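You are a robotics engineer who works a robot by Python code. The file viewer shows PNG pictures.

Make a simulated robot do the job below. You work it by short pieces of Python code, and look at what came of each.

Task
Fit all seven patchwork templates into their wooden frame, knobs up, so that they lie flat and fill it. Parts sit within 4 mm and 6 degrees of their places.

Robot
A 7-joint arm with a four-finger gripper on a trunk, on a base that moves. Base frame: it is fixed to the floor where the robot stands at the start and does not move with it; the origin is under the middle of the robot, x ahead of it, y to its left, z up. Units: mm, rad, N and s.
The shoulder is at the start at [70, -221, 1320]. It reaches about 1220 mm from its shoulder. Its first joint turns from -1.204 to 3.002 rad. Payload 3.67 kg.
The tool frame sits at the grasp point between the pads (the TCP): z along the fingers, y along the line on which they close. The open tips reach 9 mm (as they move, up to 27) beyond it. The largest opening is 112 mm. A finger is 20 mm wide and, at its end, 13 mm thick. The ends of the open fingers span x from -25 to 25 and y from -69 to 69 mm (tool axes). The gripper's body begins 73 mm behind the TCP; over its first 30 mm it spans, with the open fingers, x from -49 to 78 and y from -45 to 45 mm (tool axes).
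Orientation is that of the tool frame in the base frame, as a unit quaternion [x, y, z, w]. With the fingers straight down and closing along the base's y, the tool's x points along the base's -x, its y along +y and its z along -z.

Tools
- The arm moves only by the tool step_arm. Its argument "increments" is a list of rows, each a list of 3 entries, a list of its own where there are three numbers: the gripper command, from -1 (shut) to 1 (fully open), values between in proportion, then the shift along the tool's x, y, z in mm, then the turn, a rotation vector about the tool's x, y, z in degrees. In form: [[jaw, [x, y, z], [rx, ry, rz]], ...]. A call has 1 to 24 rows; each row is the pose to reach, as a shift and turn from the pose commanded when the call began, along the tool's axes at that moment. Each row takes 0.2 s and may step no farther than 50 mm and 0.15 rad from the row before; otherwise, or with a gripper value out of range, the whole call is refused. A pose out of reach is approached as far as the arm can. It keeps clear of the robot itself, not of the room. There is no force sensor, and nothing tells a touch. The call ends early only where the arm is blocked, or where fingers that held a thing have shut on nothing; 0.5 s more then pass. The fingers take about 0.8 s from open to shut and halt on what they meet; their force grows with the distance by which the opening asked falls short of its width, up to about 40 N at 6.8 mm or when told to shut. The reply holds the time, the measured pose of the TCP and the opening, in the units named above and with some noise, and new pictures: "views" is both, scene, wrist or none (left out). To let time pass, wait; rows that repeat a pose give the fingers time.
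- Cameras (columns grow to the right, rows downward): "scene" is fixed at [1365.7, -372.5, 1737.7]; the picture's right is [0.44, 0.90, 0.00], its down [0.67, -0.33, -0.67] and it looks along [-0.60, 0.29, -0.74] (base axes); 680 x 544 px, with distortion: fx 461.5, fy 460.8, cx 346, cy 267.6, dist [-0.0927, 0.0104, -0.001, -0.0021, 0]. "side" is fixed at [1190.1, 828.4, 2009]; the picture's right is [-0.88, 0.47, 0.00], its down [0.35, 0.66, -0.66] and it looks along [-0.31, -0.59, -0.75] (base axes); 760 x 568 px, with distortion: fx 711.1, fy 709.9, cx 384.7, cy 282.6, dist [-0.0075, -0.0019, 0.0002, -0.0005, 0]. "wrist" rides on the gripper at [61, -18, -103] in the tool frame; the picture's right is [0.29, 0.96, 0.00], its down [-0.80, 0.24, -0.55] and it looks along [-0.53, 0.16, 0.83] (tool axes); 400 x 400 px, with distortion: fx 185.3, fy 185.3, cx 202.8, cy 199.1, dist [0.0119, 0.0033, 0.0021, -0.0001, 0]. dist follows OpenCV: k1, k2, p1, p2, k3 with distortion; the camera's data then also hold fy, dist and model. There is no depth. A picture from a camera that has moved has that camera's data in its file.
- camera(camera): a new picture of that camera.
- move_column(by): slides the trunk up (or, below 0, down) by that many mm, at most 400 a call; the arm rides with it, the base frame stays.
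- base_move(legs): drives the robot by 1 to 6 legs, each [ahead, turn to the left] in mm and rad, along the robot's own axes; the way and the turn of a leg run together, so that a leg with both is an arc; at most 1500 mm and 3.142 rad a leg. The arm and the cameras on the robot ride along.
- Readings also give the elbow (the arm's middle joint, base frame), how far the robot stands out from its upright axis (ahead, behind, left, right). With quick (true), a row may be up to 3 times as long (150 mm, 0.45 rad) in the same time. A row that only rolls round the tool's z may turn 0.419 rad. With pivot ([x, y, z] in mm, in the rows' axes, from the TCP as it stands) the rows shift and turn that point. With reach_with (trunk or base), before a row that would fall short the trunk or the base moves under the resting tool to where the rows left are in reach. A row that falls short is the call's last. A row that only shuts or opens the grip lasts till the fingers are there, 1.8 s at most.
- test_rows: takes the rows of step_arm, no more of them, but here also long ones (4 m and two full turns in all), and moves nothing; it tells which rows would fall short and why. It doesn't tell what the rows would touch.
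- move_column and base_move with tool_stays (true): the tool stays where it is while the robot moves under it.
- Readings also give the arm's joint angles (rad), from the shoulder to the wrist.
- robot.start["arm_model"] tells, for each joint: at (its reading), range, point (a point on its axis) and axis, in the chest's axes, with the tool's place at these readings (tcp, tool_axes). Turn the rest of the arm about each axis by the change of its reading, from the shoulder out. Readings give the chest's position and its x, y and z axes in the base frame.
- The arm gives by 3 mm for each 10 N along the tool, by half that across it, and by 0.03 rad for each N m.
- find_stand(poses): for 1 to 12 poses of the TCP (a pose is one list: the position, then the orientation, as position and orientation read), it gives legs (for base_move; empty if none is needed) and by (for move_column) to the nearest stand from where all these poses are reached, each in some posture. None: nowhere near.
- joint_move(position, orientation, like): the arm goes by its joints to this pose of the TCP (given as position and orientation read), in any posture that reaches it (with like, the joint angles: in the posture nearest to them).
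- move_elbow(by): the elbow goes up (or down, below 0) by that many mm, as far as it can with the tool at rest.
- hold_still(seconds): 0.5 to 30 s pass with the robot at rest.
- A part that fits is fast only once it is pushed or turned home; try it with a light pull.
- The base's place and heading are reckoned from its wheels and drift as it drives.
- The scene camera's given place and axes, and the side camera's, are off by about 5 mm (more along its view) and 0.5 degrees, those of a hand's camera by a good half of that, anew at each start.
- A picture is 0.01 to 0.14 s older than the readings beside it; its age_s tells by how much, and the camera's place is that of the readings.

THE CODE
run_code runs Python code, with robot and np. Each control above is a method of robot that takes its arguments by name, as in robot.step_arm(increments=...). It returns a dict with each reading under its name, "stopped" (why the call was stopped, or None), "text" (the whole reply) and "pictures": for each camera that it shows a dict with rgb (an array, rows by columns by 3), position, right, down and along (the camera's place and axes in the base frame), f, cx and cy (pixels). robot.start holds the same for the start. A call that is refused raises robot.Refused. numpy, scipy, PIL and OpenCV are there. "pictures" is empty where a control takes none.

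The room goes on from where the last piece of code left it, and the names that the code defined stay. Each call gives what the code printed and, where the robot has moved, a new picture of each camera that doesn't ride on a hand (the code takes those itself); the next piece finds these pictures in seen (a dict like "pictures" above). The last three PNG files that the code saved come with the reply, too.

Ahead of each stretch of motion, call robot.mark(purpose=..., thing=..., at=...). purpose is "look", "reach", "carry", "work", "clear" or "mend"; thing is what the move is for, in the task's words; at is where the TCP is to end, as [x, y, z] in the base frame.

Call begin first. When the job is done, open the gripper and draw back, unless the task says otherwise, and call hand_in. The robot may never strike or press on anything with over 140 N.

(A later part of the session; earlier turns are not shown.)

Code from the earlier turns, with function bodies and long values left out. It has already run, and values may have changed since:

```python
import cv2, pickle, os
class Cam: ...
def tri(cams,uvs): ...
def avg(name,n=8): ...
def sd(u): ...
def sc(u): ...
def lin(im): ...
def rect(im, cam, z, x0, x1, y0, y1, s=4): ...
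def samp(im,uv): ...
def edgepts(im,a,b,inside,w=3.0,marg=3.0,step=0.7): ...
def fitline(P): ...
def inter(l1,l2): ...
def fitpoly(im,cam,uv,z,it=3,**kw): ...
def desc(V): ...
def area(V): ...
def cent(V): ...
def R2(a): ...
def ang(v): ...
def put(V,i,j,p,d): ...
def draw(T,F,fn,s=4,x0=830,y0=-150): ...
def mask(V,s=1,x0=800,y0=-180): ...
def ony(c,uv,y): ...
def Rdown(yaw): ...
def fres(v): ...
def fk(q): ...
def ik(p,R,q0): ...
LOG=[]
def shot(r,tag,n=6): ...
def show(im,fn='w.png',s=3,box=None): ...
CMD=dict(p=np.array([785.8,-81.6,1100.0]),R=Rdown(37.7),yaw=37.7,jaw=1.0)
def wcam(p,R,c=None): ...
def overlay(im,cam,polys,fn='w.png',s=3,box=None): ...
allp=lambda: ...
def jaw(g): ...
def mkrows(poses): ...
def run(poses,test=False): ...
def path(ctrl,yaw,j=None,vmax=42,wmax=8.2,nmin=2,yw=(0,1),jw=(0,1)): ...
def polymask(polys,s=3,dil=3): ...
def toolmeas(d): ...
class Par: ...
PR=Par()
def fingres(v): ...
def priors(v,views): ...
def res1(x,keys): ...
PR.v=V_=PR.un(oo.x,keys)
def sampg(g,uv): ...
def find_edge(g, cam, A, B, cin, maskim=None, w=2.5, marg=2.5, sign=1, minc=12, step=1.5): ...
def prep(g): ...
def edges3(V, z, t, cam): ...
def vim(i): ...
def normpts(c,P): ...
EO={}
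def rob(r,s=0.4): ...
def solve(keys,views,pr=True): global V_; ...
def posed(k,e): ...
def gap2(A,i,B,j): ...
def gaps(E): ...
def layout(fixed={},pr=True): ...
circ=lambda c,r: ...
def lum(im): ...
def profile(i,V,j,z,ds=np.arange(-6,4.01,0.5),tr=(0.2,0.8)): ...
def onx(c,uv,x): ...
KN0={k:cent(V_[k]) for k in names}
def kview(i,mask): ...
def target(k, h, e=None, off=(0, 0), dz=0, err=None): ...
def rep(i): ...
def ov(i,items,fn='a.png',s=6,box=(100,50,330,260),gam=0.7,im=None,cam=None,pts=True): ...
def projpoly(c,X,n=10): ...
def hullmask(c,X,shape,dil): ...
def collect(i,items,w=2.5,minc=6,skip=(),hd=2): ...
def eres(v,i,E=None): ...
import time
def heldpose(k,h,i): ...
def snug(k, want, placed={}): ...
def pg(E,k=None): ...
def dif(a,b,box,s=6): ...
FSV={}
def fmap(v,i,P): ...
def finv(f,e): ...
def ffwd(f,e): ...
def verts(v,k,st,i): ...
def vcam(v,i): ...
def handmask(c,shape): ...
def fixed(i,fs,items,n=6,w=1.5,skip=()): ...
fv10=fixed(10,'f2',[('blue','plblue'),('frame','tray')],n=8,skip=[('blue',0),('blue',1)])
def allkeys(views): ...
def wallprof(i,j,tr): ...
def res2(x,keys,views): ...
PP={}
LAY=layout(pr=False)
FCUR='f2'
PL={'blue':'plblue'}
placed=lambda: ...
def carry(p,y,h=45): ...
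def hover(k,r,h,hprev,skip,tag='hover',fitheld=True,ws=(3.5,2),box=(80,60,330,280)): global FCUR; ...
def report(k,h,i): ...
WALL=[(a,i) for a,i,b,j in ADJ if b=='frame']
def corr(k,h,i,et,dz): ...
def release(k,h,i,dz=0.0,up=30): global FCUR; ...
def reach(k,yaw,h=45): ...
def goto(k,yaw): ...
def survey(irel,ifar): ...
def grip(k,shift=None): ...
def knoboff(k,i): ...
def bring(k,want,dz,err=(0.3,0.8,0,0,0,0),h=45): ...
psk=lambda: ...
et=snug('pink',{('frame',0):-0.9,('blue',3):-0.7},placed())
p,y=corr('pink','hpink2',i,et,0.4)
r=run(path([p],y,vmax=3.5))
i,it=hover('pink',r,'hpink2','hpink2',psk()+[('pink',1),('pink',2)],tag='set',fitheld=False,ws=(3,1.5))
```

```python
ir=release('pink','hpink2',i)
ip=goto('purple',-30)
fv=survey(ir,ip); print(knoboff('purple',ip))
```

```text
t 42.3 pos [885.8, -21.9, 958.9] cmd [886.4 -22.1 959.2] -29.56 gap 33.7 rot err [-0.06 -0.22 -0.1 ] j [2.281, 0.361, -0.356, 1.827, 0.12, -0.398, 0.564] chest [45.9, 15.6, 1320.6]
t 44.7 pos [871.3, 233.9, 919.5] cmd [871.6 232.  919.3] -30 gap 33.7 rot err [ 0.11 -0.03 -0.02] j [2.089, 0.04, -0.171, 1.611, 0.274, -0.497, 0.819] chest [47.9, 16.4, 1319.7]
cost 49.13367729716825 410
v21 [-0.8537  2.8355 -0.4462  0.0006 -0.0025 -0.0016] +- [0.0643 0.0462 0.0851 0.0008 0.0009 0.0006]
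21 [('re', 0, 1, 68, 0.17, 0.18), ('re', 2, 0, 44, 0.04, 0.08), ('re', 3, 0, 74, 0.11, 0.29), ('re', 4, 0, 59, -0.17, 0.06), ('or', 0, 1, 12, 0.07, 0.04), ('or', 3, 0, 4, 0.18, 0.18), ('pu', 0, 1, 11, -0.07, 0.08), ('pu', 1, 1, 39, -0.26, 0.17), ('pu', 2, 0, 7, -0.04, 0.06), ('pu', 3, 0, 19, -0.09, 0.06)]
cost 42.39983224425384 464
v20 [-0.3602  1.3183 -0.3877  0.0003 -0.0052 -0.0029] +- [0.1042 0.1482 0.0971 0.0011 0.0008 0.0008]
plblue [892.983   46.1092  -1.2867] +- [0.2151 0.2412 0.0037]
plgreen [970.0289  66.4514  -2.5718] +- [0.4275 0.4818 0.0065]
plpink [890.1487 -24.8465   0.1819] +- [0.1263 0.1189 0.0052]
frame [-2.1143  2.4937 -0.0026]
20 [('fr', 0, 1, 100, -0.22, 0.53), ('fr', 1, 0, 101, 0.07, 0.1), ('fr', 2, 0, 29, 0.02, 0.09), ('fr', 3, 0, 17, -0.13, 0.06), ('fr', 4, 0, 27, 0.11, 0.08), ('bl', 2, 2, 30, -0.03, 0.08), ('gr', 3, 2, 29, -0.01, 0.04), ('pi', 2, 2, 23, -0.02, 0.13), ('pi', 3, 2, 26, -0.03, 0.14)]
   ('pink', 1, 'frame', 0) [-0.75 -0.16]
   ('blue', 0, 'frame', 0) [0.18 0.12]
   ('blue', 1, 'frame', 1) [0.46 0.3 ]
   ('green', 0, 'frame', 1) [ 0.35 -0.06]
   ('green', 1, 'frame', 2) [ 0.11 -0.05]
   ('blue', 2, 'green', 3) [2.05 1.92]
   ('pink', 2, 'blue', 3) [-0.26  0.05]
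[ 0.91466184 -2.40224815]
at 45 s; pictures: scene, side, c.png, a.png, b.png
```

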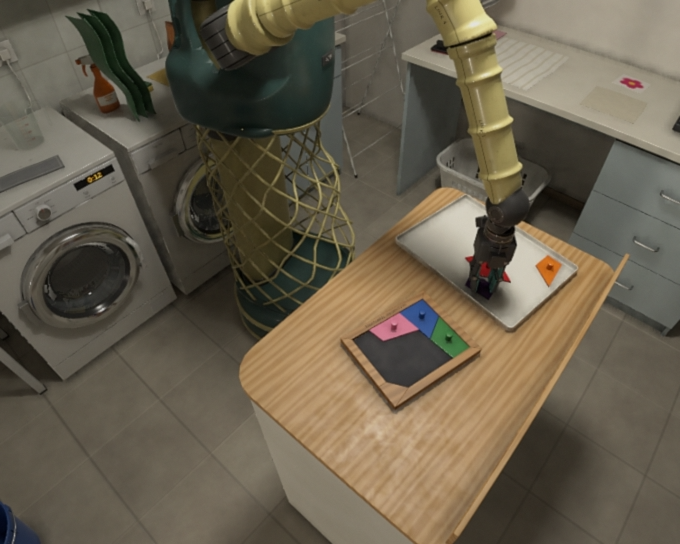

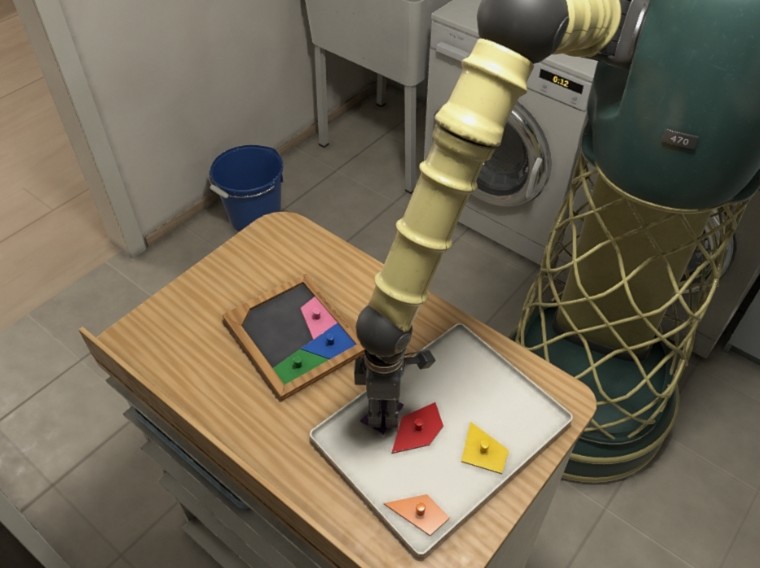

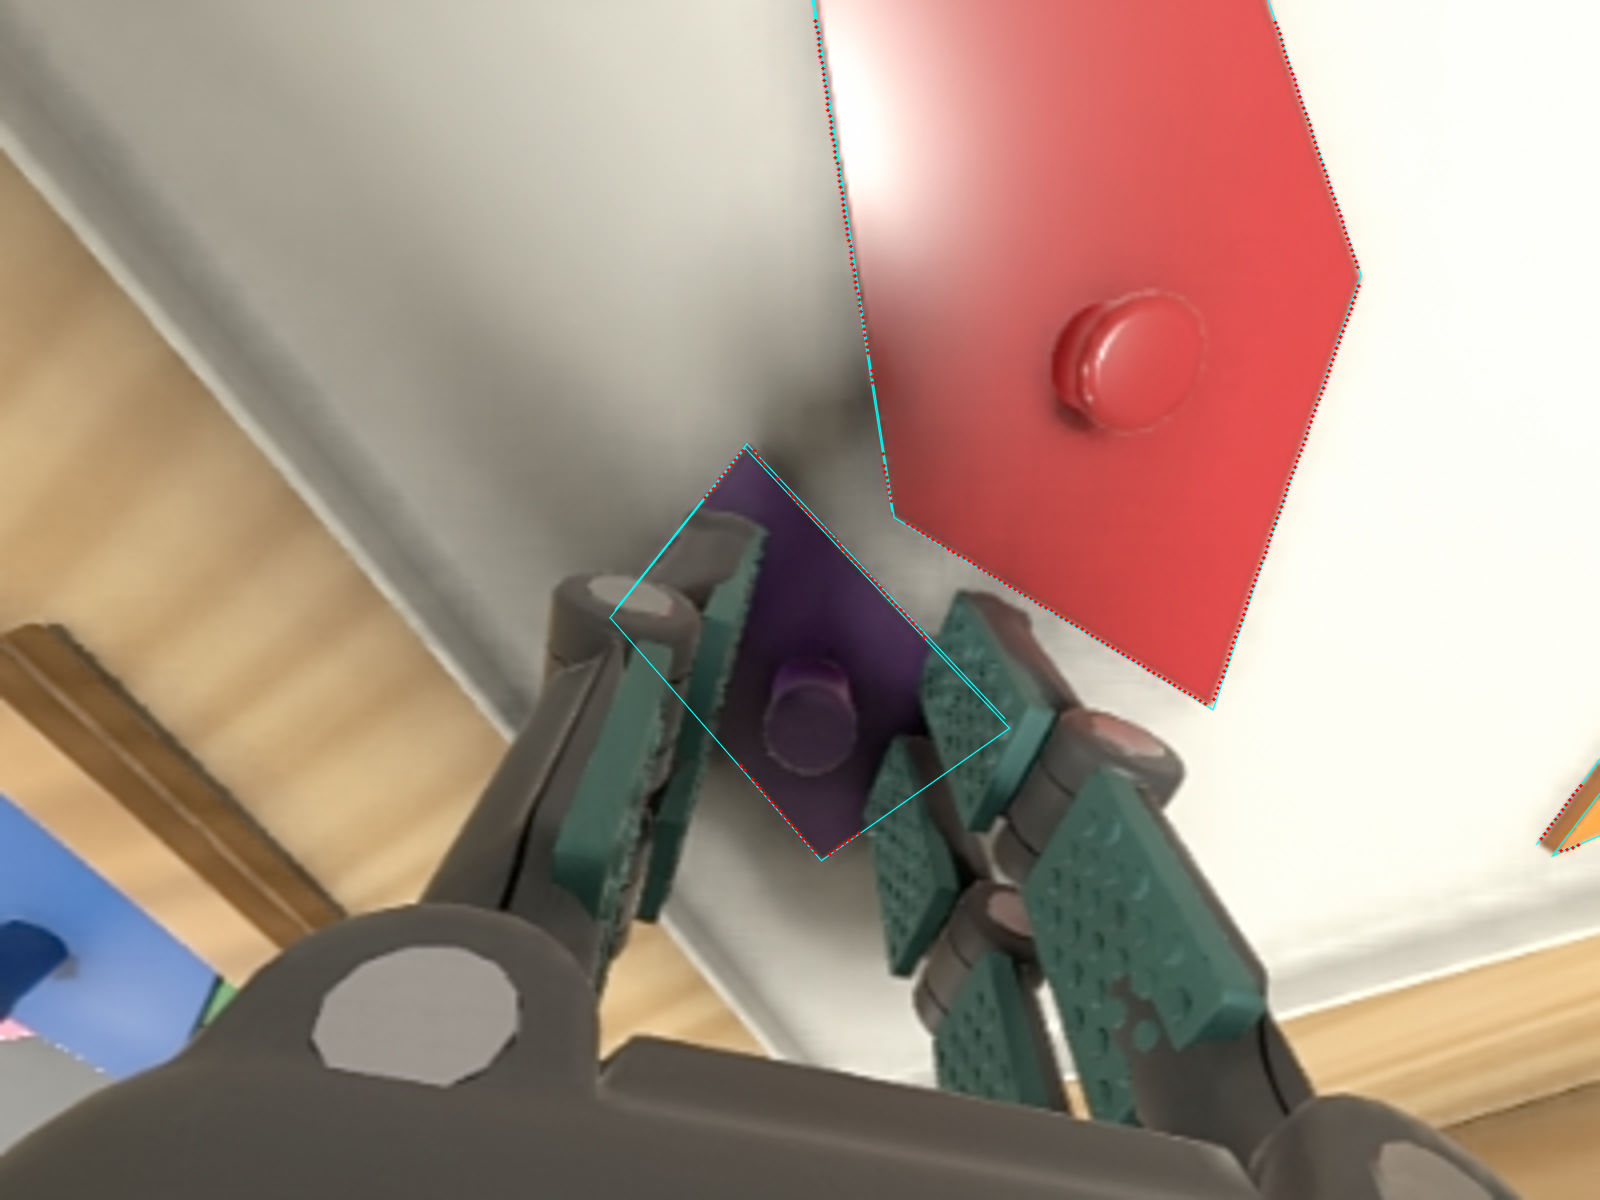

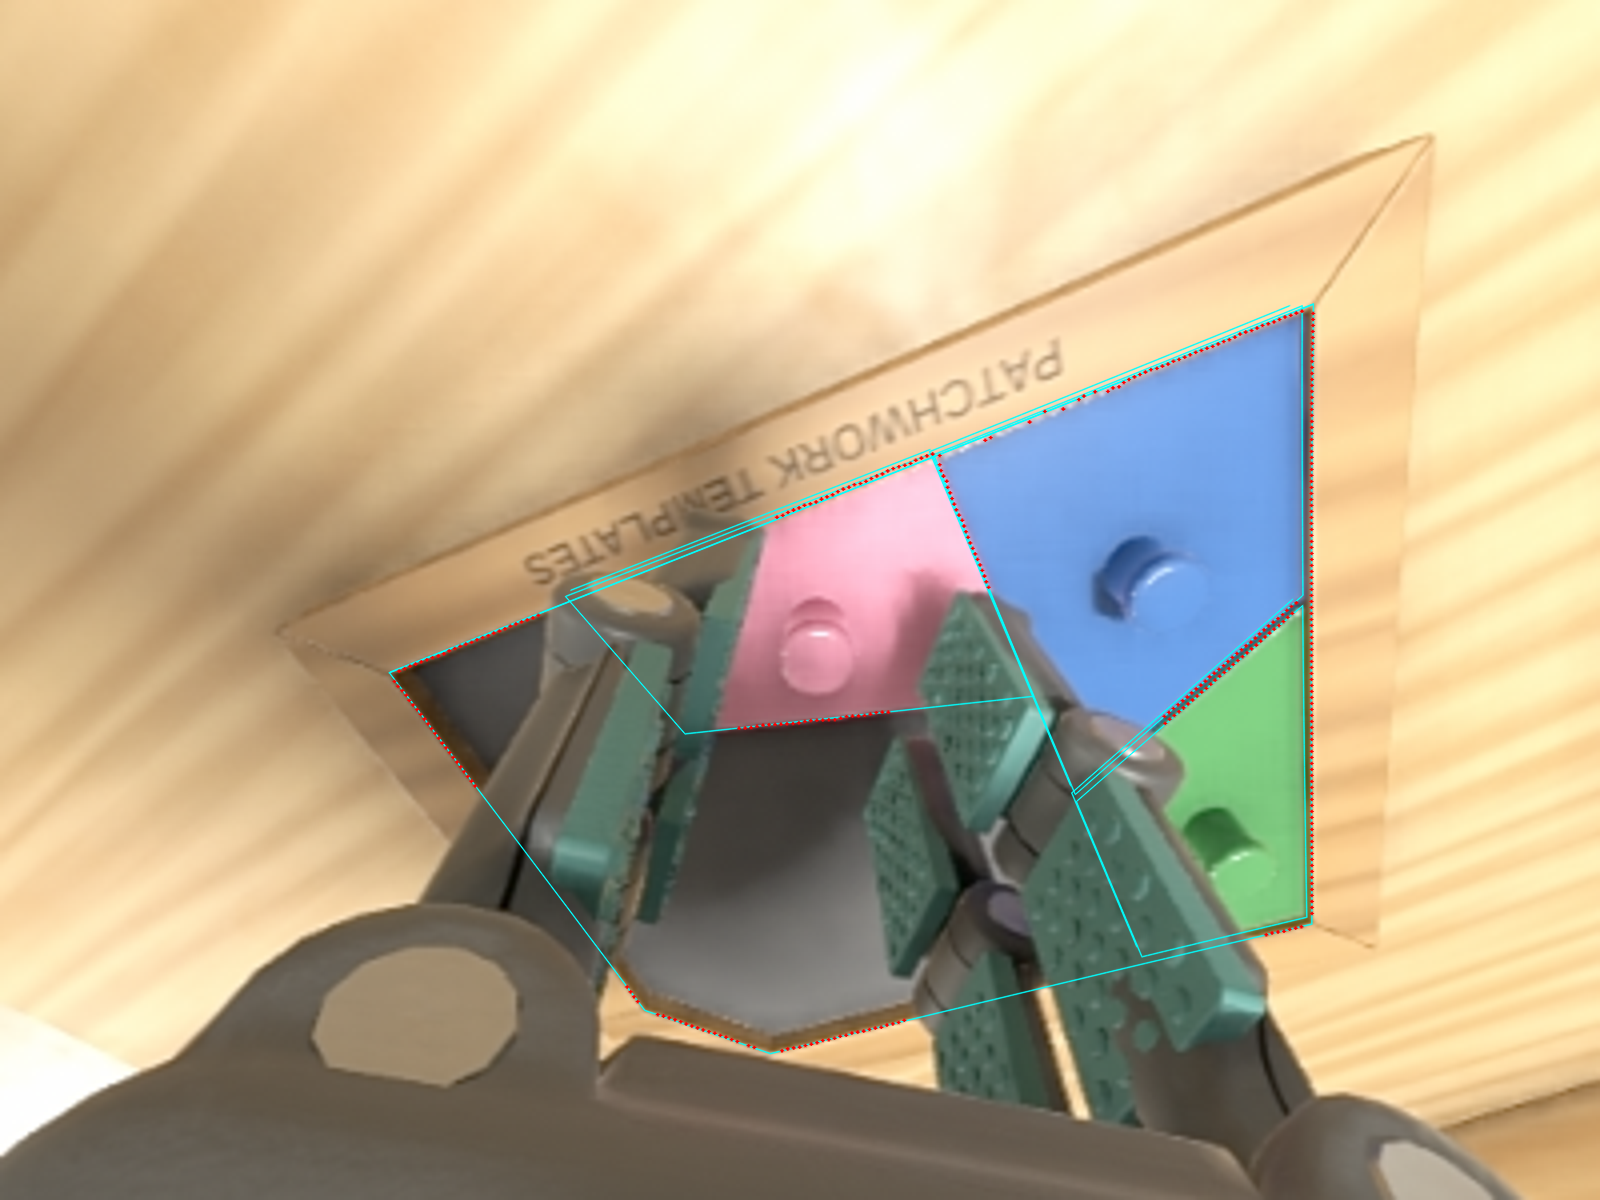

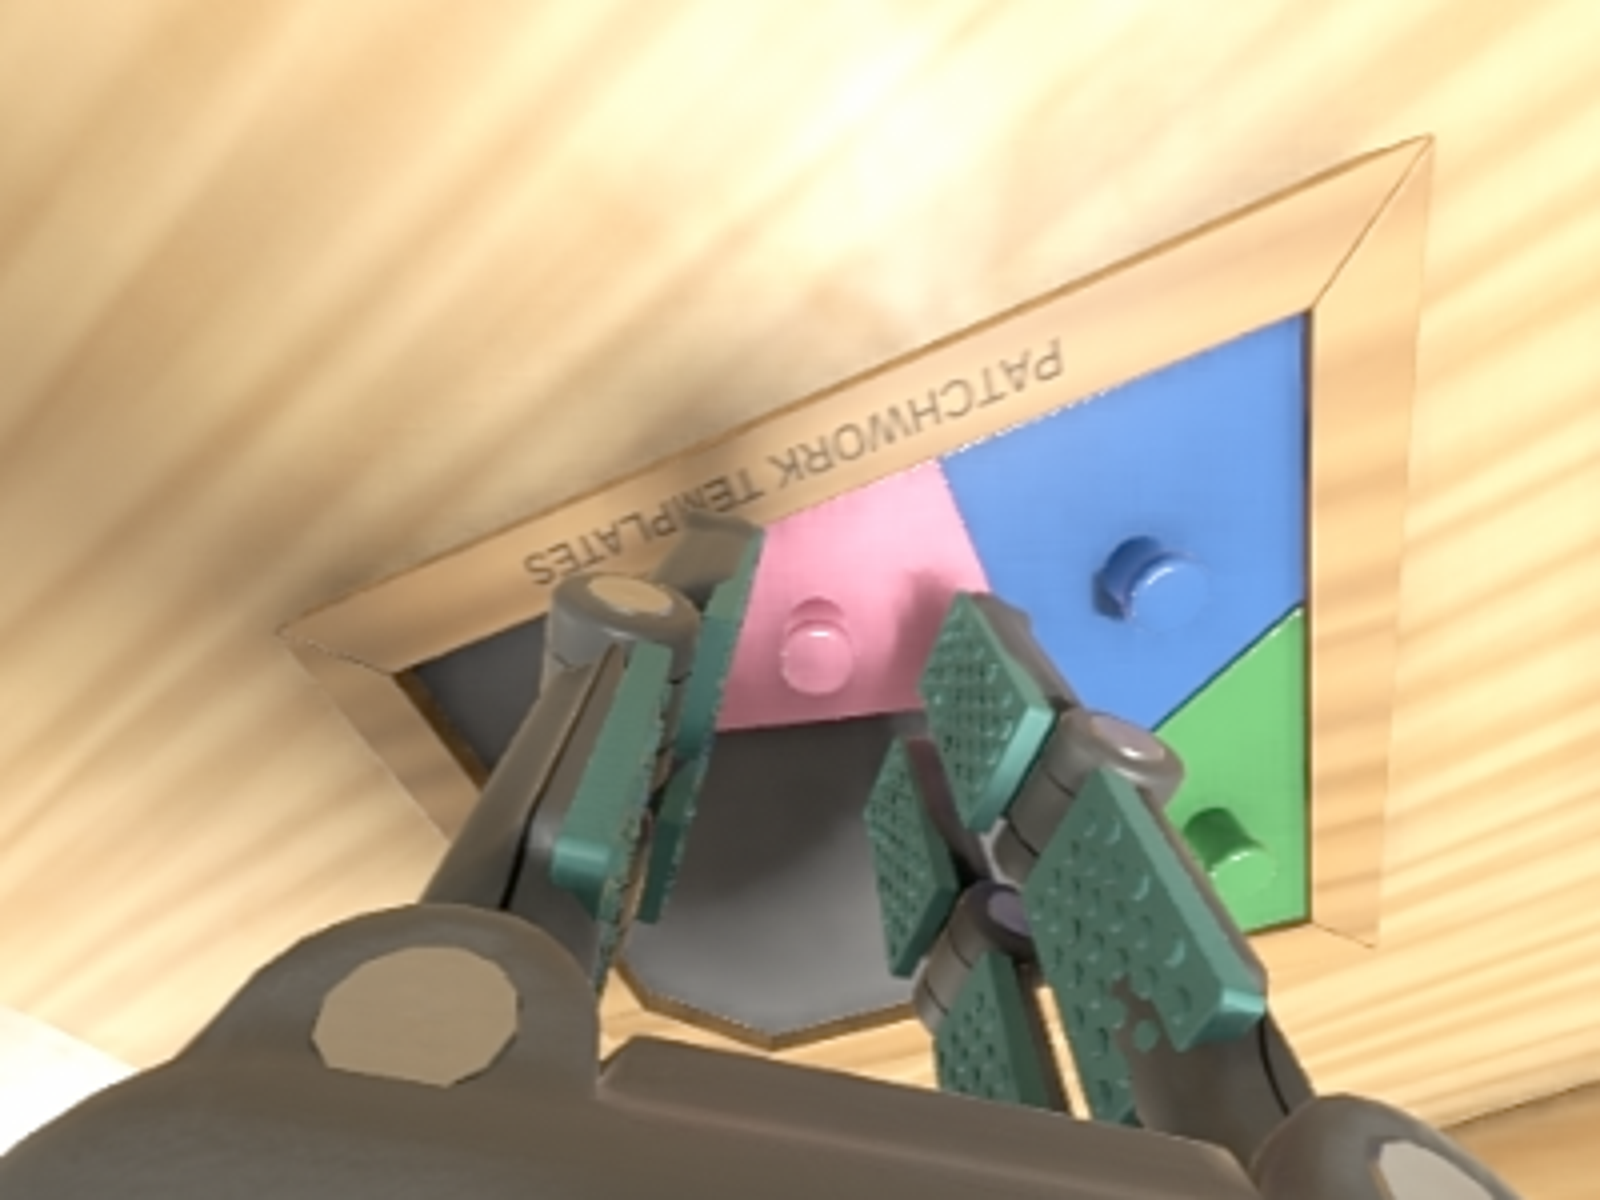

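```python
i=grip('purple',np.r_[knoboff('purple',ip)*0.9,0.0])
assert 9.5<LOG[i]['gap']<13
os.replace('a.png','c.png')
r=bring('purple',{('frame',2):4,('green',2):4.5},2.0,err=(0.3,0.3,0,0,0,0))
i,it=hover('purple',r,'hpurple2','hpurple',psk()+[('pink',2)],ws=(4.5,3,1.5))
```

```text
t 45.3 pos [872.4, 230.4, 919.3] cmd [872.5 229.8 919.3] -30 gap 10.7 rot err [ 0.11 -0.03 -0.02] j [2.089, 0.045, -0.171, 1.613, 0.272, -0.496, 0.815] chest [47.6, 16.6, 1319.7]
cost 43.69862211667034 398
v22 [-0.1947  1.5061 -0.122   0.0014 -0.0019 -0.0004] +- [0.1206 0.0827 0.1405 0.0011 0.001  0.0009]
hpurple [  1.2643   0.1765 -32.586    0.0041   0.0041   0.5483] +- [0.0826 0.0674 0.1861 0.0042 0.0049 0.0029]
22 [('pu', 0, 1, 33, 0.02, 0.1), ('pu', 1, 1, 26, -0.13, 0.28), ('pu', 3, 0, 7, -0.23, 0.1), ('re', 0, 1, 70, 0.16, 0.14), ('re', 2, 0, 40, 0.0, 0.08), ('re', 3, 0, 75, 0.27, 0.28), ('re', 4, 0, 59, -0.03, 0.06), ('or', 0, 1, 7, 0.07, 0.04)]
turn in grip 1.4133748434284463
[992.61994198   5.73346595 930.03234969] 45.121131043894195 14
t 48.8 pos [993.2, 7.2, 929.3] cmd [992.6   5.7 930. ] 45.12 gap 10.7 rot err [0.11 0.04 0.06] j [2.15, 0.571, -0.098, 1.494, -0.384, -0.606, -0.353] chest [48.0, 16.3, 1319.5]
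cost 101.96129249789006 612
v23 [ 0.7254 -0.5863 -0.2458  0.0024  0.0009 -0.0076] +- [0.0687 0.1103 0.079  0.001  0.0012 0.0007]
hpurple2 [  1.3962  -0.2358 -32.5469   0.0063   0.0011   0.5357] +- [0.0807 0.0706 0.1392 0.0036 0.0039 0.0032]
frame [-2.1887  2.3021 -0.0041]
23 [('pu', 0, 2, 34, -0.02, 0.2), ('pu', 1, 2, 30, 0.04, 0.25), ('pu', 3, 2, 7, -0.06, 0.42), ('fr', 1, 0, 74, -0.02, 0.07), ('fr', 2, 0, 67, 0.33, 0.16), ('fr', 3, 0, 60, -0.11, 0.23), ('bl', 2, 2, 45, -0.11, 0.11), ('bl', 3, 2, 80, -0.61, 0.53), ('gr', 3, 2, 45, 0.34, 0.07), ('pi', 3, 2, 91, 0.13, 0.21)]
held in frame [996.6    3.96] 75.61 dz [1.46 1.6  2.14 1.92]
   ('purple', 3, 'frame', 2) [2.7  3.75]
   ('purple', 2, 'green', 2) [4.85 6.12]
at 49 s; pictures: scene, side, c.png, a.png, b.png
```

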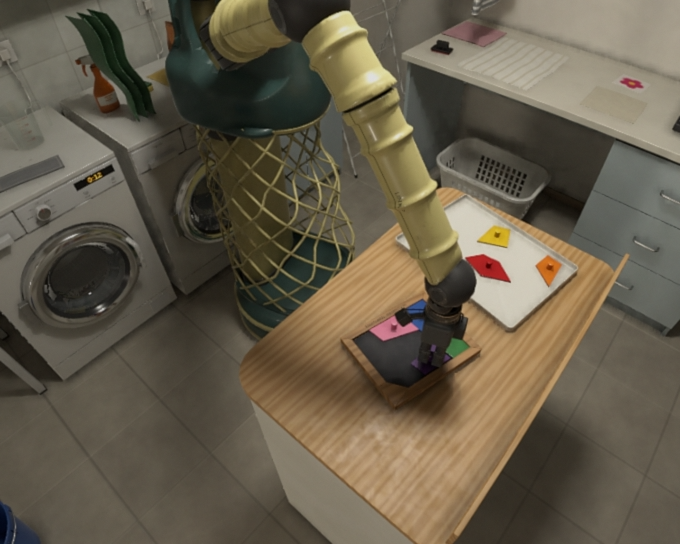

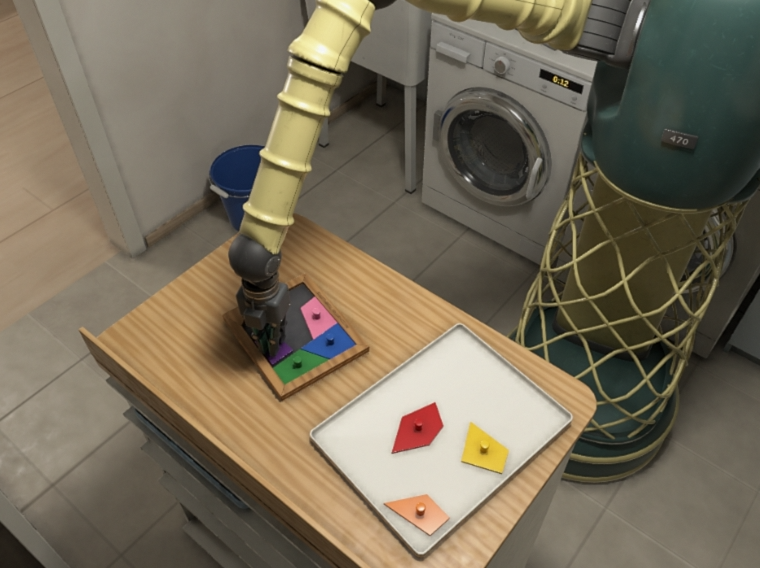

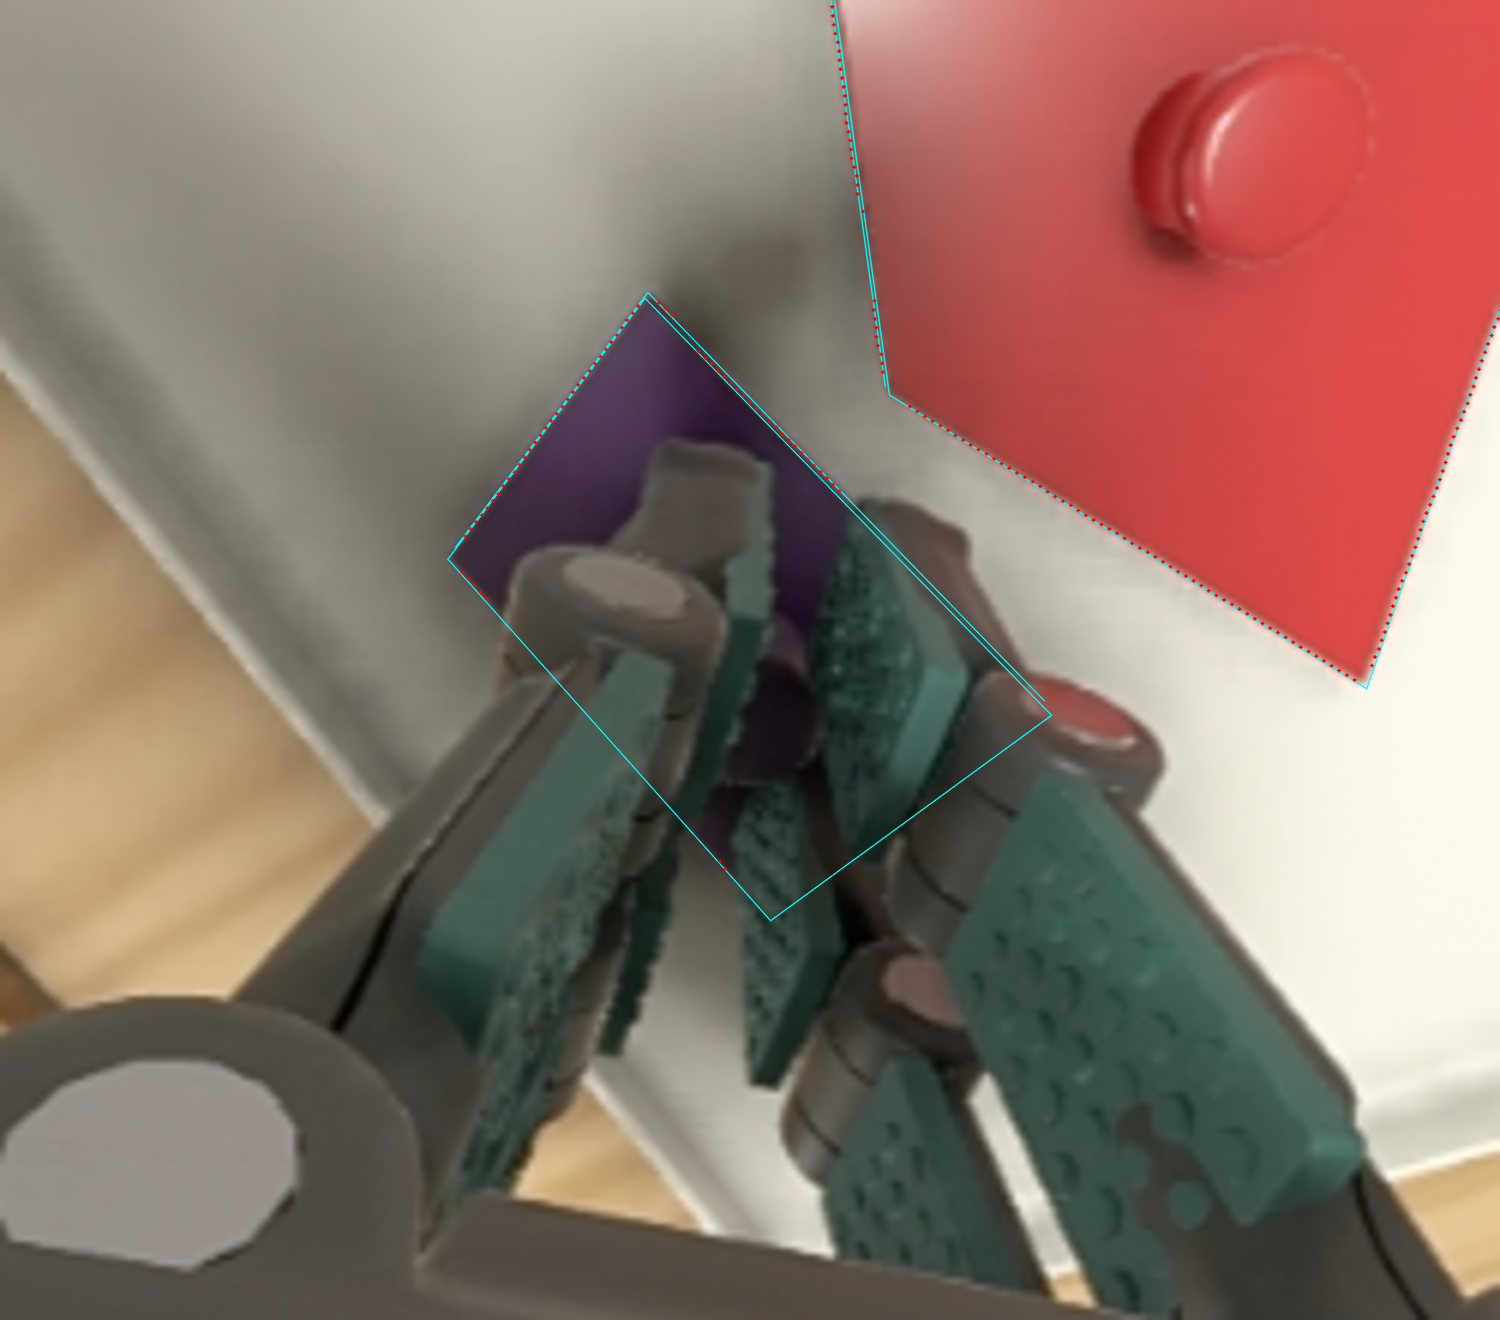

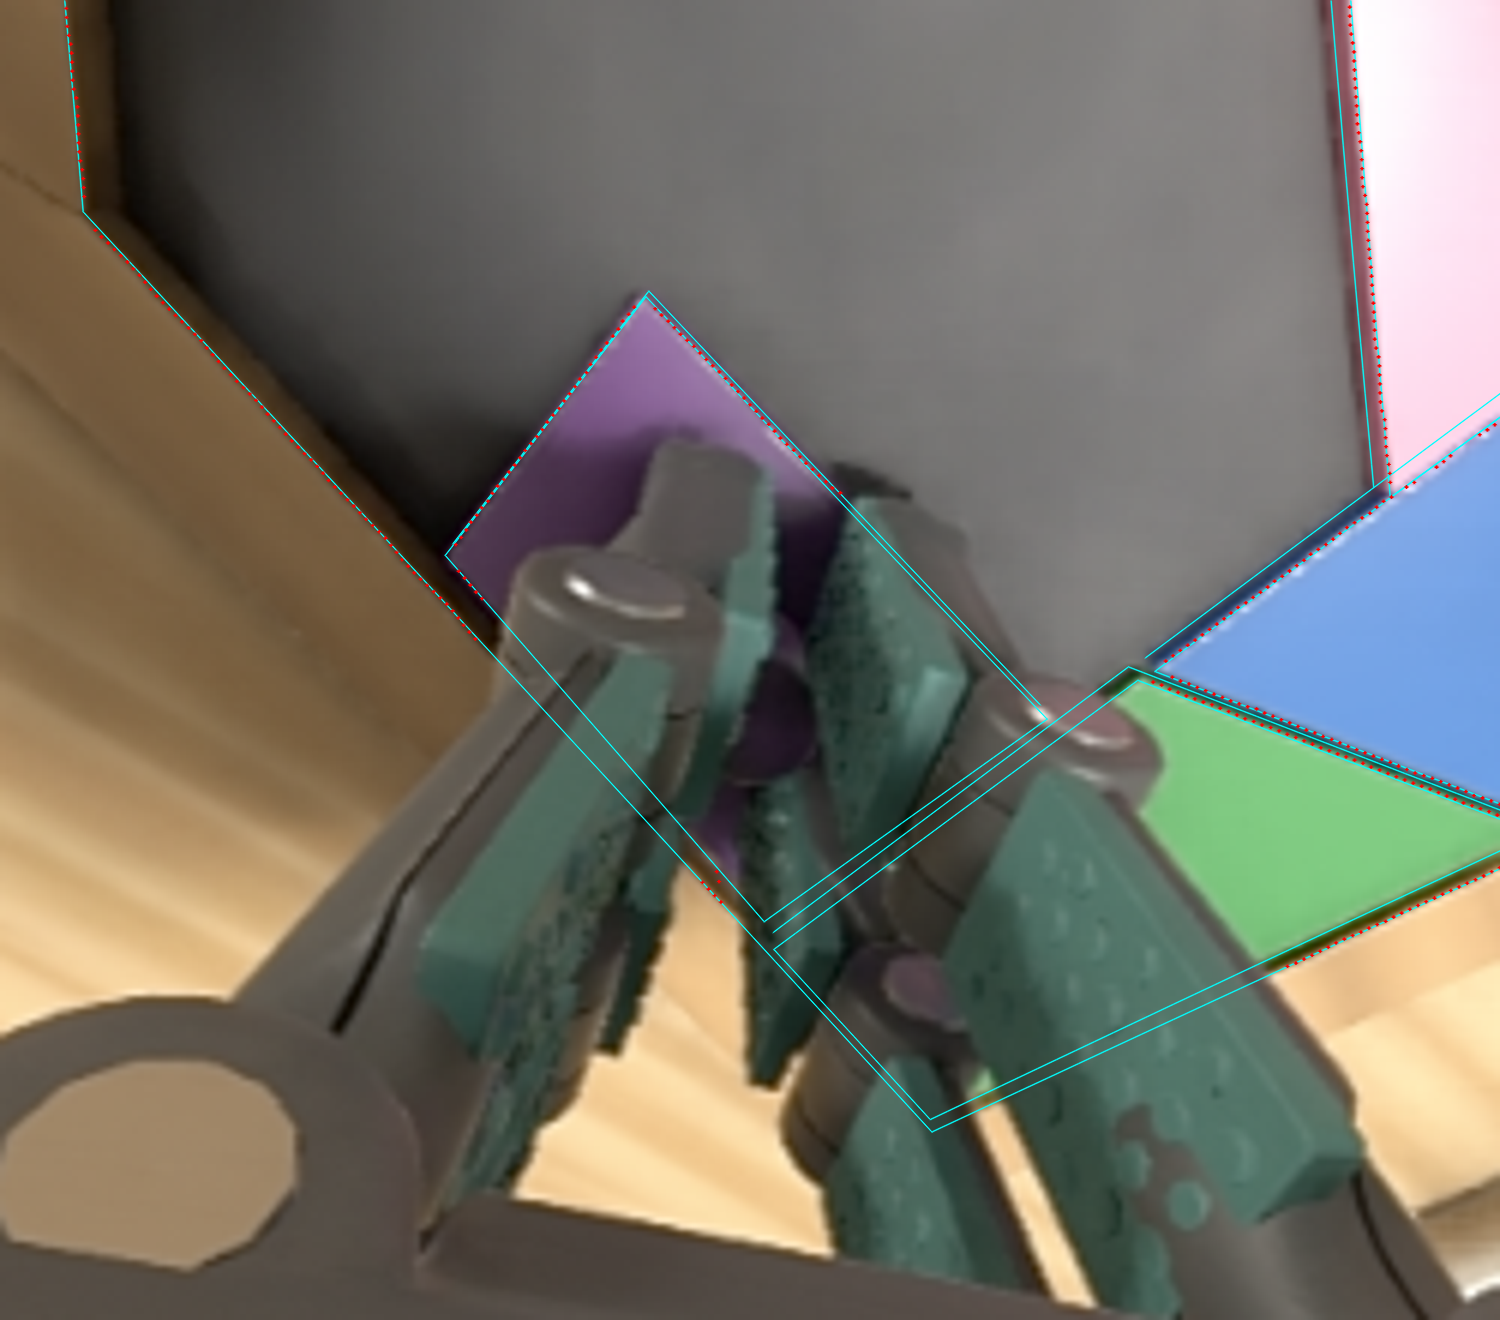

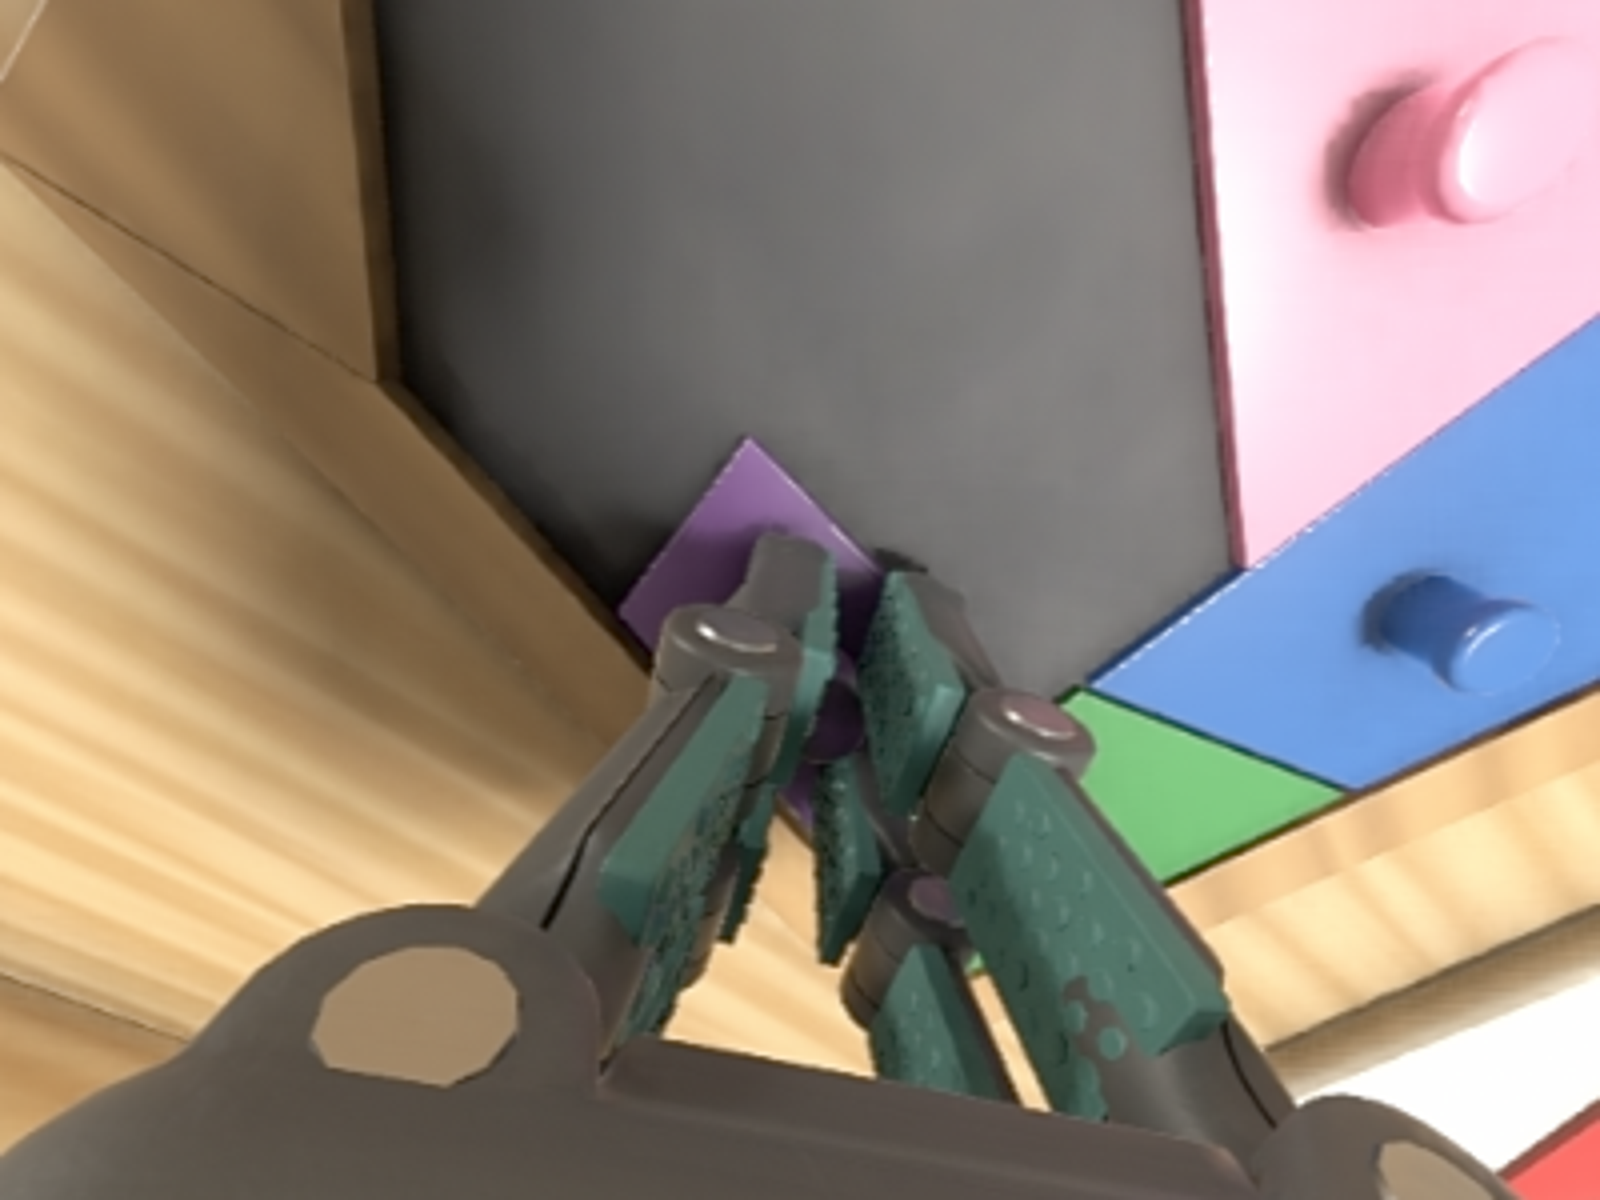

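```python
def segd(P,a,b):
    t=np.clip((P-a)@(b-a)/((b-a)@(b-a)),0,1); return np.linalg.norm(P-a-t[:,None]*(b-a),axis=1)
ITEMS={}
def prune(i,pl):
    c=vcam(V_,i); out=[]
    for k,st,j,vis,P,N in EO[i]:
        ok=np.ones(len(P),bool)
        if st.startswith('pl') or (k=='frame' and vis==1):
            X=c.onz(P,V_['zr'][0] if k=='frame' else V_['zp'][0])[:,:2]
            for k2,s2 in pl:
                if k2==k or not s2.startswith('pl'): continue
                W=verts(V_,k2,s2,i)[0][:,:2]
                for m in range(len(W)): ok&=segd(X,W[m],W[(m+1)%len(W)])>2.8
        if ok.sum()>=4: out.append((k,st,j,vis,P[ok],N[ok]))
    EO[i]=out
_collect=collect
def collect(i,items,**kw):
    _collect(i,items,**kw); prune(i,items); ITEMS[i]=items
for v_,pl in [(9,['blue']),(12,['blue']),(15,['blue','green']),(18,['blue','green']),(20,['blue','green','pink']),(23,['blue','green','pink']),('side_10',['blue']),('scene_10',['blue'])]: prune(v_,[(k,'pl'+k) for k in pl])
PP['plblue']=(snug('blue',{('frame',0):0.1,('frame',1):0.1}),np.array([.3,.3,.003]))
PP['plgreen']=(snug('green',{('frame',2):0.1,('frame',1):0.1}),np.array([.3,.3,.003]))
PP['plpink']=(snug('pink',{('frame',0):0.1,('blue',3):0.0},{'blue':PP['plblue'][0]}),np.array([.3,.3,.003]))
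FSV[23]='f20'; FCUR='f20'
for f in ['f12','f15','f18','f20']: PP[f]=(V_[f].copy(),np.array([.15,.15,.0015]))
views=[0,1,2,3,4,5,6,9,10,11,12,15,16,17,18,20,21,22,23,'side','scene']+fv10
t0=time.time(); solve(allkeys(views),views); print(time.time()-t0)
rep(23); LAY=layout(); pg(placed()); report('purple','hpurple2',23);
```

```text
cost 438.27819631365406 8278
mount [-4.3781 -0.7447  3.4667  0.0018 -0.0021  0.0024] +- [0.1586 0.1376 1.0318 0.0007 0.0006 0.0007]
side [-3.4408  2.3453 -6.266  -0.0013  0.0011  0.0073] +- [1.4369 1.339  1.6445 0.0012 0.001  0.0007]
scene [ 5.6947  5.2849  4.489  -0.0027  0.0081 -0.0013] +- [0.8883 0.9767 1.7783 0.0009 0.0011 0.0008]
zt [887.4101] +- [1.0487]
zr [898.6961] +- [1.0518]
zp [895.8611] +- [1.0545]
fing [ 24.7614   5.1555 -36.733   24.989    5.9181   8.7582] +- [0.343  0.3566 1.0546 0.2784 0.4072 0.9616]
th [4.1786] +- [0.1155]
bias [-0.1697 -0.0635 -0.1183] +- [0.0327 0.0262 0.0229]
biasf [-0.0589 -0.0562  0.0042] +- [0.0802 0.071  0.0648]
biast [0.2161 0.2081 0.0458] +- [0.0608 0.0847 0.0821]
red L [69.7 51.2 45.4 69.1 74.5] A [132.   76.6 130.8 139.7  60.8] area -5594 [829.1 286.5]
orange L [74.4 54.7 44.6 93.4] A [ 48.3 119.1  90.3 102.3] area -3812 [903.4 424.3]
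pink L [41.7 84.3 61.2 85.7] A [116.7  76.8  98.1  68.4] area -4151 [641.1 336.6]
blue L [69.  57.  66.4 93.6] A [ 82.1  89.9 122.6  65.5] area -4794 [683.5 210.3]
green L [100.6  47.1  65.8  66.3] A [ 57.7  89.9  98.  114.4] area -4355 [910.6 342.8]
purple L [38.2 71.9 50.6 68.7] A [103.3  87.1  87.4  82.3] area -3095 [872.6 231.8]
yellow L [86.1 47.1 72.9 81.4] A [ 63.4 111.4  92.   93.1] area -4848 [749.8 377. ]
frame L [200.1 160.6 169.9  45.6 125.4] A [ 90.1  89.8  89.9 131.  139.2] area -31496 [942.4 -11.9]
v0 [ 0.5941  0.5279 -0.2267 -0.0015  0.0005 -0.0001] +- [0.338  0.296  0.3467 0.0009 0.001  0.0008]
v1 [ 1.0788  0.2737 -0.5692 -0.0018  0.0013  0.0013] +- [0.2172 0.22   0.2039 0.0008 0.0011 0.0007]
v2 [-0.016  -0.2808  0.3956 -0.0036  0.0049 -0.0031] +- [0.1936 0.1785 0.1863 0.0009 0.0007 0.0006]
v3 [ 0.6578 -0.0014  0.226   0.0014  0.0023  0.002 ] +- [0.1944 0.2066 0.2208 0.0011 0.001  0.0007]
v4 [ 1.0237  0.5088  0.6774 -0.0007  0.005   0.0016] +- [0.1786 0.1902 0.1996 0.001  0.0009 0.0007]
v5 [-0.3031  0.4916  0.4646 -0.0045  0.0011 -0.0006] +- [0.2359 0.2849 0.2496 0.001  0.0013 0.0012]
hblue [  1.4615   1.2902 -31.1374   0.0049  -0.0026  -0.6653] +- [0.1876 0.182  1.0589 0.0039 0.0038 0.0024]
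v6 [-0.2726  0.0719 -0.0559  0.0017 -0.0017 -0.0006] +- [0.1801 0.1726 0.2489 0.0013 0.0013 0.0009]
hblue2 [  1.1966   1.13   -31.1461   0.0054  -0.0027  -0.6581] +- [0.1994 0.186  1.0694 0.0055 0.0055 0.003 ]
v9 [-1.1936  0.7483  1.0442  0.0015 -0.0008  0.0003] +- [0.2264 0.2033 0.2304 0.0011 0.0011 0.0011]
f2 [-1.0964  1.26   -0.0003] +- [0.1128 0.1221 0.0013]
plblue [893.2033  46.1902  -1.2874] +- [0.2364 0.1905 0.0019]
v10 [ 0.5832 -0.1205 -0.4114 -0.0007 -0.0001 -0.0018] +- [0.2263 0.1861 0.181  0.0011 0.001  0.0008]
v11 [ 0.7357 -0.2285 -0.2288 -0.0002 -0.0007 -0.0022] +- [0.23   0.1885 0.193  0.0012 0.001  0.0009]
hgreen [  1.5589  -0.1134 -30.634    0.0006   0.0007  -0.9898] +- [0.2153 0.2377 1.0491 0.0034 0.0047 0.003 ]
v12 [ 0.0284  0.2324 -0.7483 -0.0005 -0.0032  0.0015] +- [0.2588 0.2499 0.2067 0.0012 0.0013 0.0011]
f12 [-1.1418  1.3455  0.0011] +- [0.1451 0.145  0.0012]
hgreen2 [  1.6946   0.0096 -30.8031   0.0012  -0.0009  -0.9862] +- [0.2229 0.2442 1.0546 0.0051 0.006  0.0029]
v15 [-0.4652  0.812   1.2275 -0.0012  0.0007  0.0014] +- [0.2687 0.2648 0.2189 0.0012 0.0013 0.0011]
f15 [-1.1527  2.4202 -0.0005] +- [0.1453 0.1452 0.0012]
plgreen [969.9716  66.4018  -2.575 ] +- [0.2952 0.2338 0.0029]
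v16 [ 0.8344  2.5581  0.7159 -0.0004  0.0053 -0.0013] +- [0.3318 0.3118 0.3634 0.0013 0.0013 0.0012]
v17 [ 0.2409  2.1967  1.0522 -0.0007  0.0048 -0.0021] +- [0.3289 0.2949 0.2622 0.0013 0.0012 0.0013]
hpink [  0.8932   1.407  -32.6592   0.0035  -0.0021   0.7021] +- [0.256  0.2586 1.0653 0.0036 0.0049 0.0037]
v18 [ 0.4972  0.3235 -0.1211  0.0001  0.0017  0.0002] +- [0.2232 0.2226 0.1739 0.001  0.001  0.0011]
f18 [-1.2789  2.5235  0.0003] +- [0.1447 0.1447 0.0011]
hpink2 [  0.6631   1.611  -32.5796   0.0013  -0.0027   0.7037] +- [0.2596 0.2581 1.0695 0.005  0.0062 0.0031]
v20 [-0.3005  1.0233 -0.3762 -0.0001 -0.0051 -0.0016] +- [0.2254 0.2384 0.1831 0.0011 0.001  0.0011]
f20 [-2.1336  2.4636  0.0004] +- [0.1407 0.1412 0.0011]
plpink [889.9797 -24.5226   0.1878] +- [0.2081 0.2993 0.0025]
v21 [-0.8727  2.0909 -0.2177  0.0008 -0.0011 -0.0007] +- [0.1785 0.162  0.1869 0.001  0.001  0.0008]
v22 [-0.2547  0.7686  0.0332  0.0019 -0.0006  0.0005] +- [0.2011 0.176  0.2143 0.0011 0.0011 0.001 ]
hpurple [  0.8441   0.7883 -31.9509   0.0007  -0.002    0.5471] +- [0.1854 0.1761 1.0575 0.0043 0.0048 0.0034]
v23 [ 0.5149  0.3804 -0.0438  0.0015  0.0012 -0.0008] +- [0.238  0.2609 0.2108 0.0012 0.0012 0.0012]
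hpurple2 [  0.9906   0.4109 -31.8754   0.001   -0.0049   0.5341] +- [0.1931 0.181  1.0663 0.0055 0.0061 0.0037]
19.37632989883423
23 [('pu', 0, 2, 34, -0.02, 0.16), ('pu', 1, 2, 30, 0.05, 0.21), ('pu', 3, 2, 7, 0.01, 0.34), ('fr', 1, 0, 74, -0.01, 0.06), ('fr', 2, 0, 67, 0.07, 0.17), ('fr', 3, 0, 60, -0.02, 0.15), ('bl', 3, 2, 28, -0.0, 0.06), ('pi', 3, 2, 89, -0.03, 0.12)]
mean gap 0.6270934762676903
('red', 1, 'frame', 2) [0.4  0.41]
('red', 2, 'frame', 3) [0.68 0.83]
('red', 3, 'frame', 4) [0.77 0.32]
('orange', 1, 'frame', 4) [0.59 0.44]
('orange', 2, 'frame', 0) [0.66 0.36]
('pink', 1, 'frame', 0) [0.54 0.85]
('blue', 0, 'frame', 0) [0.74 0.86]
('blue', 1, 'frame', 1) [0.51 0.51]
('green', 0, 'frame', 1) [0.61 0.68]
('green', 1, 'frame', 2) [0.78 0.86]
('purple', 3, 'frame', 2) [0.62 0.78]
('red', 4, 'orange', 0) [0.55 0.33]
('blue', 2, 'green', 3) [1.03 0.64]
('pink', 0, 'orange', 3) [0.74 0.48]
('yellow', 3, 'orange', 3) [0.49 0.39]
('yellow', 3, 'red', 0) [0.42 0.62]
('purple', 0, 'red', 0) [0.76 0.91]
('pink', 2, 'blue', 3) [0.65 0.61]
('yellow', 1, 'blue', 3) [0.58 0.67]
('yellow', 1, 'green', 2) [0.31 0.31]
('purple', 2, 'green', 2) [0.72 0.99]
('pink', 3, 'yellow', 0) [0.75 0.65]
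('yellow', 2, 'purple', 1) [0.48 0.97]
red [986.95 -72.  ] -158.32
orange [912.68 -86.95] 84.29
pink [891.34 -24.31] 10.59
blue [894.06  46.06] -73.89
green [968.67  65.2 ] -147.63
purple [998.02   9.7 ] 76.57
yellow [947.82 -12.72] -25.86
   ('pink', 1, 'frame', 0) [-0.69 -0.63]
   ('blue', 0, 'frame', 0) [-0.01 -0.05]
   ('blue', 1, 'frame', 1) [0.35 0.23]
   ('green', 0, 'frame', 1) [-0.31 -0.41]
   ('green', 1, 'frame', 2) [-0.64 -0.63]
   ('blue', 2, 'green', 3) [3.33 2.91]
   ('pink', 2, 'blue', 3) [0.8  0.72]
held in frame [995.65   4.67] 75.65 dz [2.12 1.99 2.35 2.5 ]
   ('purple', 3, 'frame', 2) [3.09 4.35]
   ('purple', 2, 'green', 2) [5.33 6.49]
at 49 s; pictures: none, as the robot has not moved
```

```python
GP=[('blue',0,'frame',0),('blue',1,'frame',1),('green',0,'frame',1),('green',1,'frame',2),('pink',1,'frame',0),('pink',2,'blue',3)]
for k in list(PP):
    if k.startswith('pl'): del PP[k]
_res2=res2
def res2(x,keys,views):
    v=PR.un(x,keys); r=[_res2(x,keys,views)]
    W=lambda k: v['frame'] if k=='frame' else (v[k]-KN0[k])@R2(v['pl'+k][2]).T+v['pl'+k][:2]
    for a,i,b,j in GP:
        if 'pl'+a in keys or 'pl'+b in keys: r.append((gap2(W(a),i,W(b),j)-0.1)/0.3)
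    return np.concatenate(r)
t0=time.time(); solve(allkeys(views),views,False); print(time.time()-t0)
for k in ['mount','zt','zr','zp','th','bias','biasf','biast']: print(k,V_[k].round(3))
rep(23); LAY=layout(); pg(placed()); report('purple','hpurple2',23);
```

```text
13.606226205825806
mount [-4.376 -0.787  3.439  0.002 -0.002  0.002]
zt [887.561]
zr [898.811]
zp [895.961]
th [4.2]
bias [-0.165 -0.059 -0.116]
biasf [-0.094 -0.088 -0.022]
biast [0.217 0.186 0.024]
23 [('pu', 0, 2, 34, -0.02, 0.16), ('pu', 1, 2, 30, 0.05, 0.2), ('pu', 3, 2, 7, 0.01, 0.34), ('fr', 1, 0, 74, -0.01, 0.06), ('fr', 2, 0, 67, 0.07, 0.17), ('fr', 3, 0, 60, -0.02, 0.15), ('bl', 3, 2, 28, -0.0, 0.06), ('pi', 3, 2, 89, -0.02, 0.12)]
mean gap 0.6853149715382879
('red', 1, 'frame', 2) [0.46 0.47]
('red', 2, 'frame', 3) [0.73 0.88]
('red', 3, 'frame', 4) [0.83 0.37]
('orange', 1, 'frame', 4) [0.64 0.5 ]
('orange', 2, 'frame', 0) [0.73 0.41]
('pink', 1, 'frame', 0) [0.62 0.91]
('blue', 0, 'frame', 0) [0.82 0.91]
('blue', 1, 'frame', 1) [0.54 0.56]
('green', 0, 'frame', 1) [0.66 0.76]
('green', 1, 'frame', 2) [0.85 0.91]
('purple', 3, 'frame', 2) [0.69 0.85]
('red', 4, 'orange', 0) [0.61 0.39]
('blue', 2, 'green', 3) [1.1 0.7]
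('pink', 0, 'orange', 3) [0.8  0.52]
('yellow', 3, 'orange', 3) [0.55 0.44]
('yellow', 3, 'red', 0) [0.47 0.67]
('purple', 0, 'red', 0) [0.82 0.98]
('pink', 2, 'blue', 3) [0.69 0.68]
('yellow', 1, 'blue', 3) [0.61 0.72]
('yellow', 1, 'green', 2) [0.36 0.37]
('purple', 2, 'green', 2) [0.76 1.07]
('pink', 3, 'yellow', 0) [0.81 0.73]
('yellow', 2, 'purple', 1) [0.54 1.05]
red [986.88 -72.32] -158.33
orange [912.03 -87.07] 84.28
pink [890.83 -24.23] 10.61
blue [894.01  46.13] -73.87
green [968.76  64.79] -147.6
purple [997.59   9.61] 76.56
yellow [947.55 -12.5 ] -25.87
   ('pink', 1, 'frame', 0) [-0.28 -0.26]
   ('blue', 0, 'frame', 0) [0.21 0.17]
   ('blue', 1, 'frame', 1) [0.37 0.28]
   ('green', 0, 'frame', 1) [ 0.04 -0.08]
   ('green', 1, 'frame', 2) [0.14 0.1 ]
   ('blue', 2, 'green', 3) [2.51 2.13]
   ('pink', 2, 'blue', 3) [ 0.05 -0.04]
held in frame [995.23   4.54] 75.64 dz [2.18 2.06 2.42 2.57]
   ('purple', 3, 'frame', 2) [3.15 4.4 ]
   ('purple', 2, 'green', 2) [5.24 6.47]
at 49 s; pictures: none, as the robot has not moved
```

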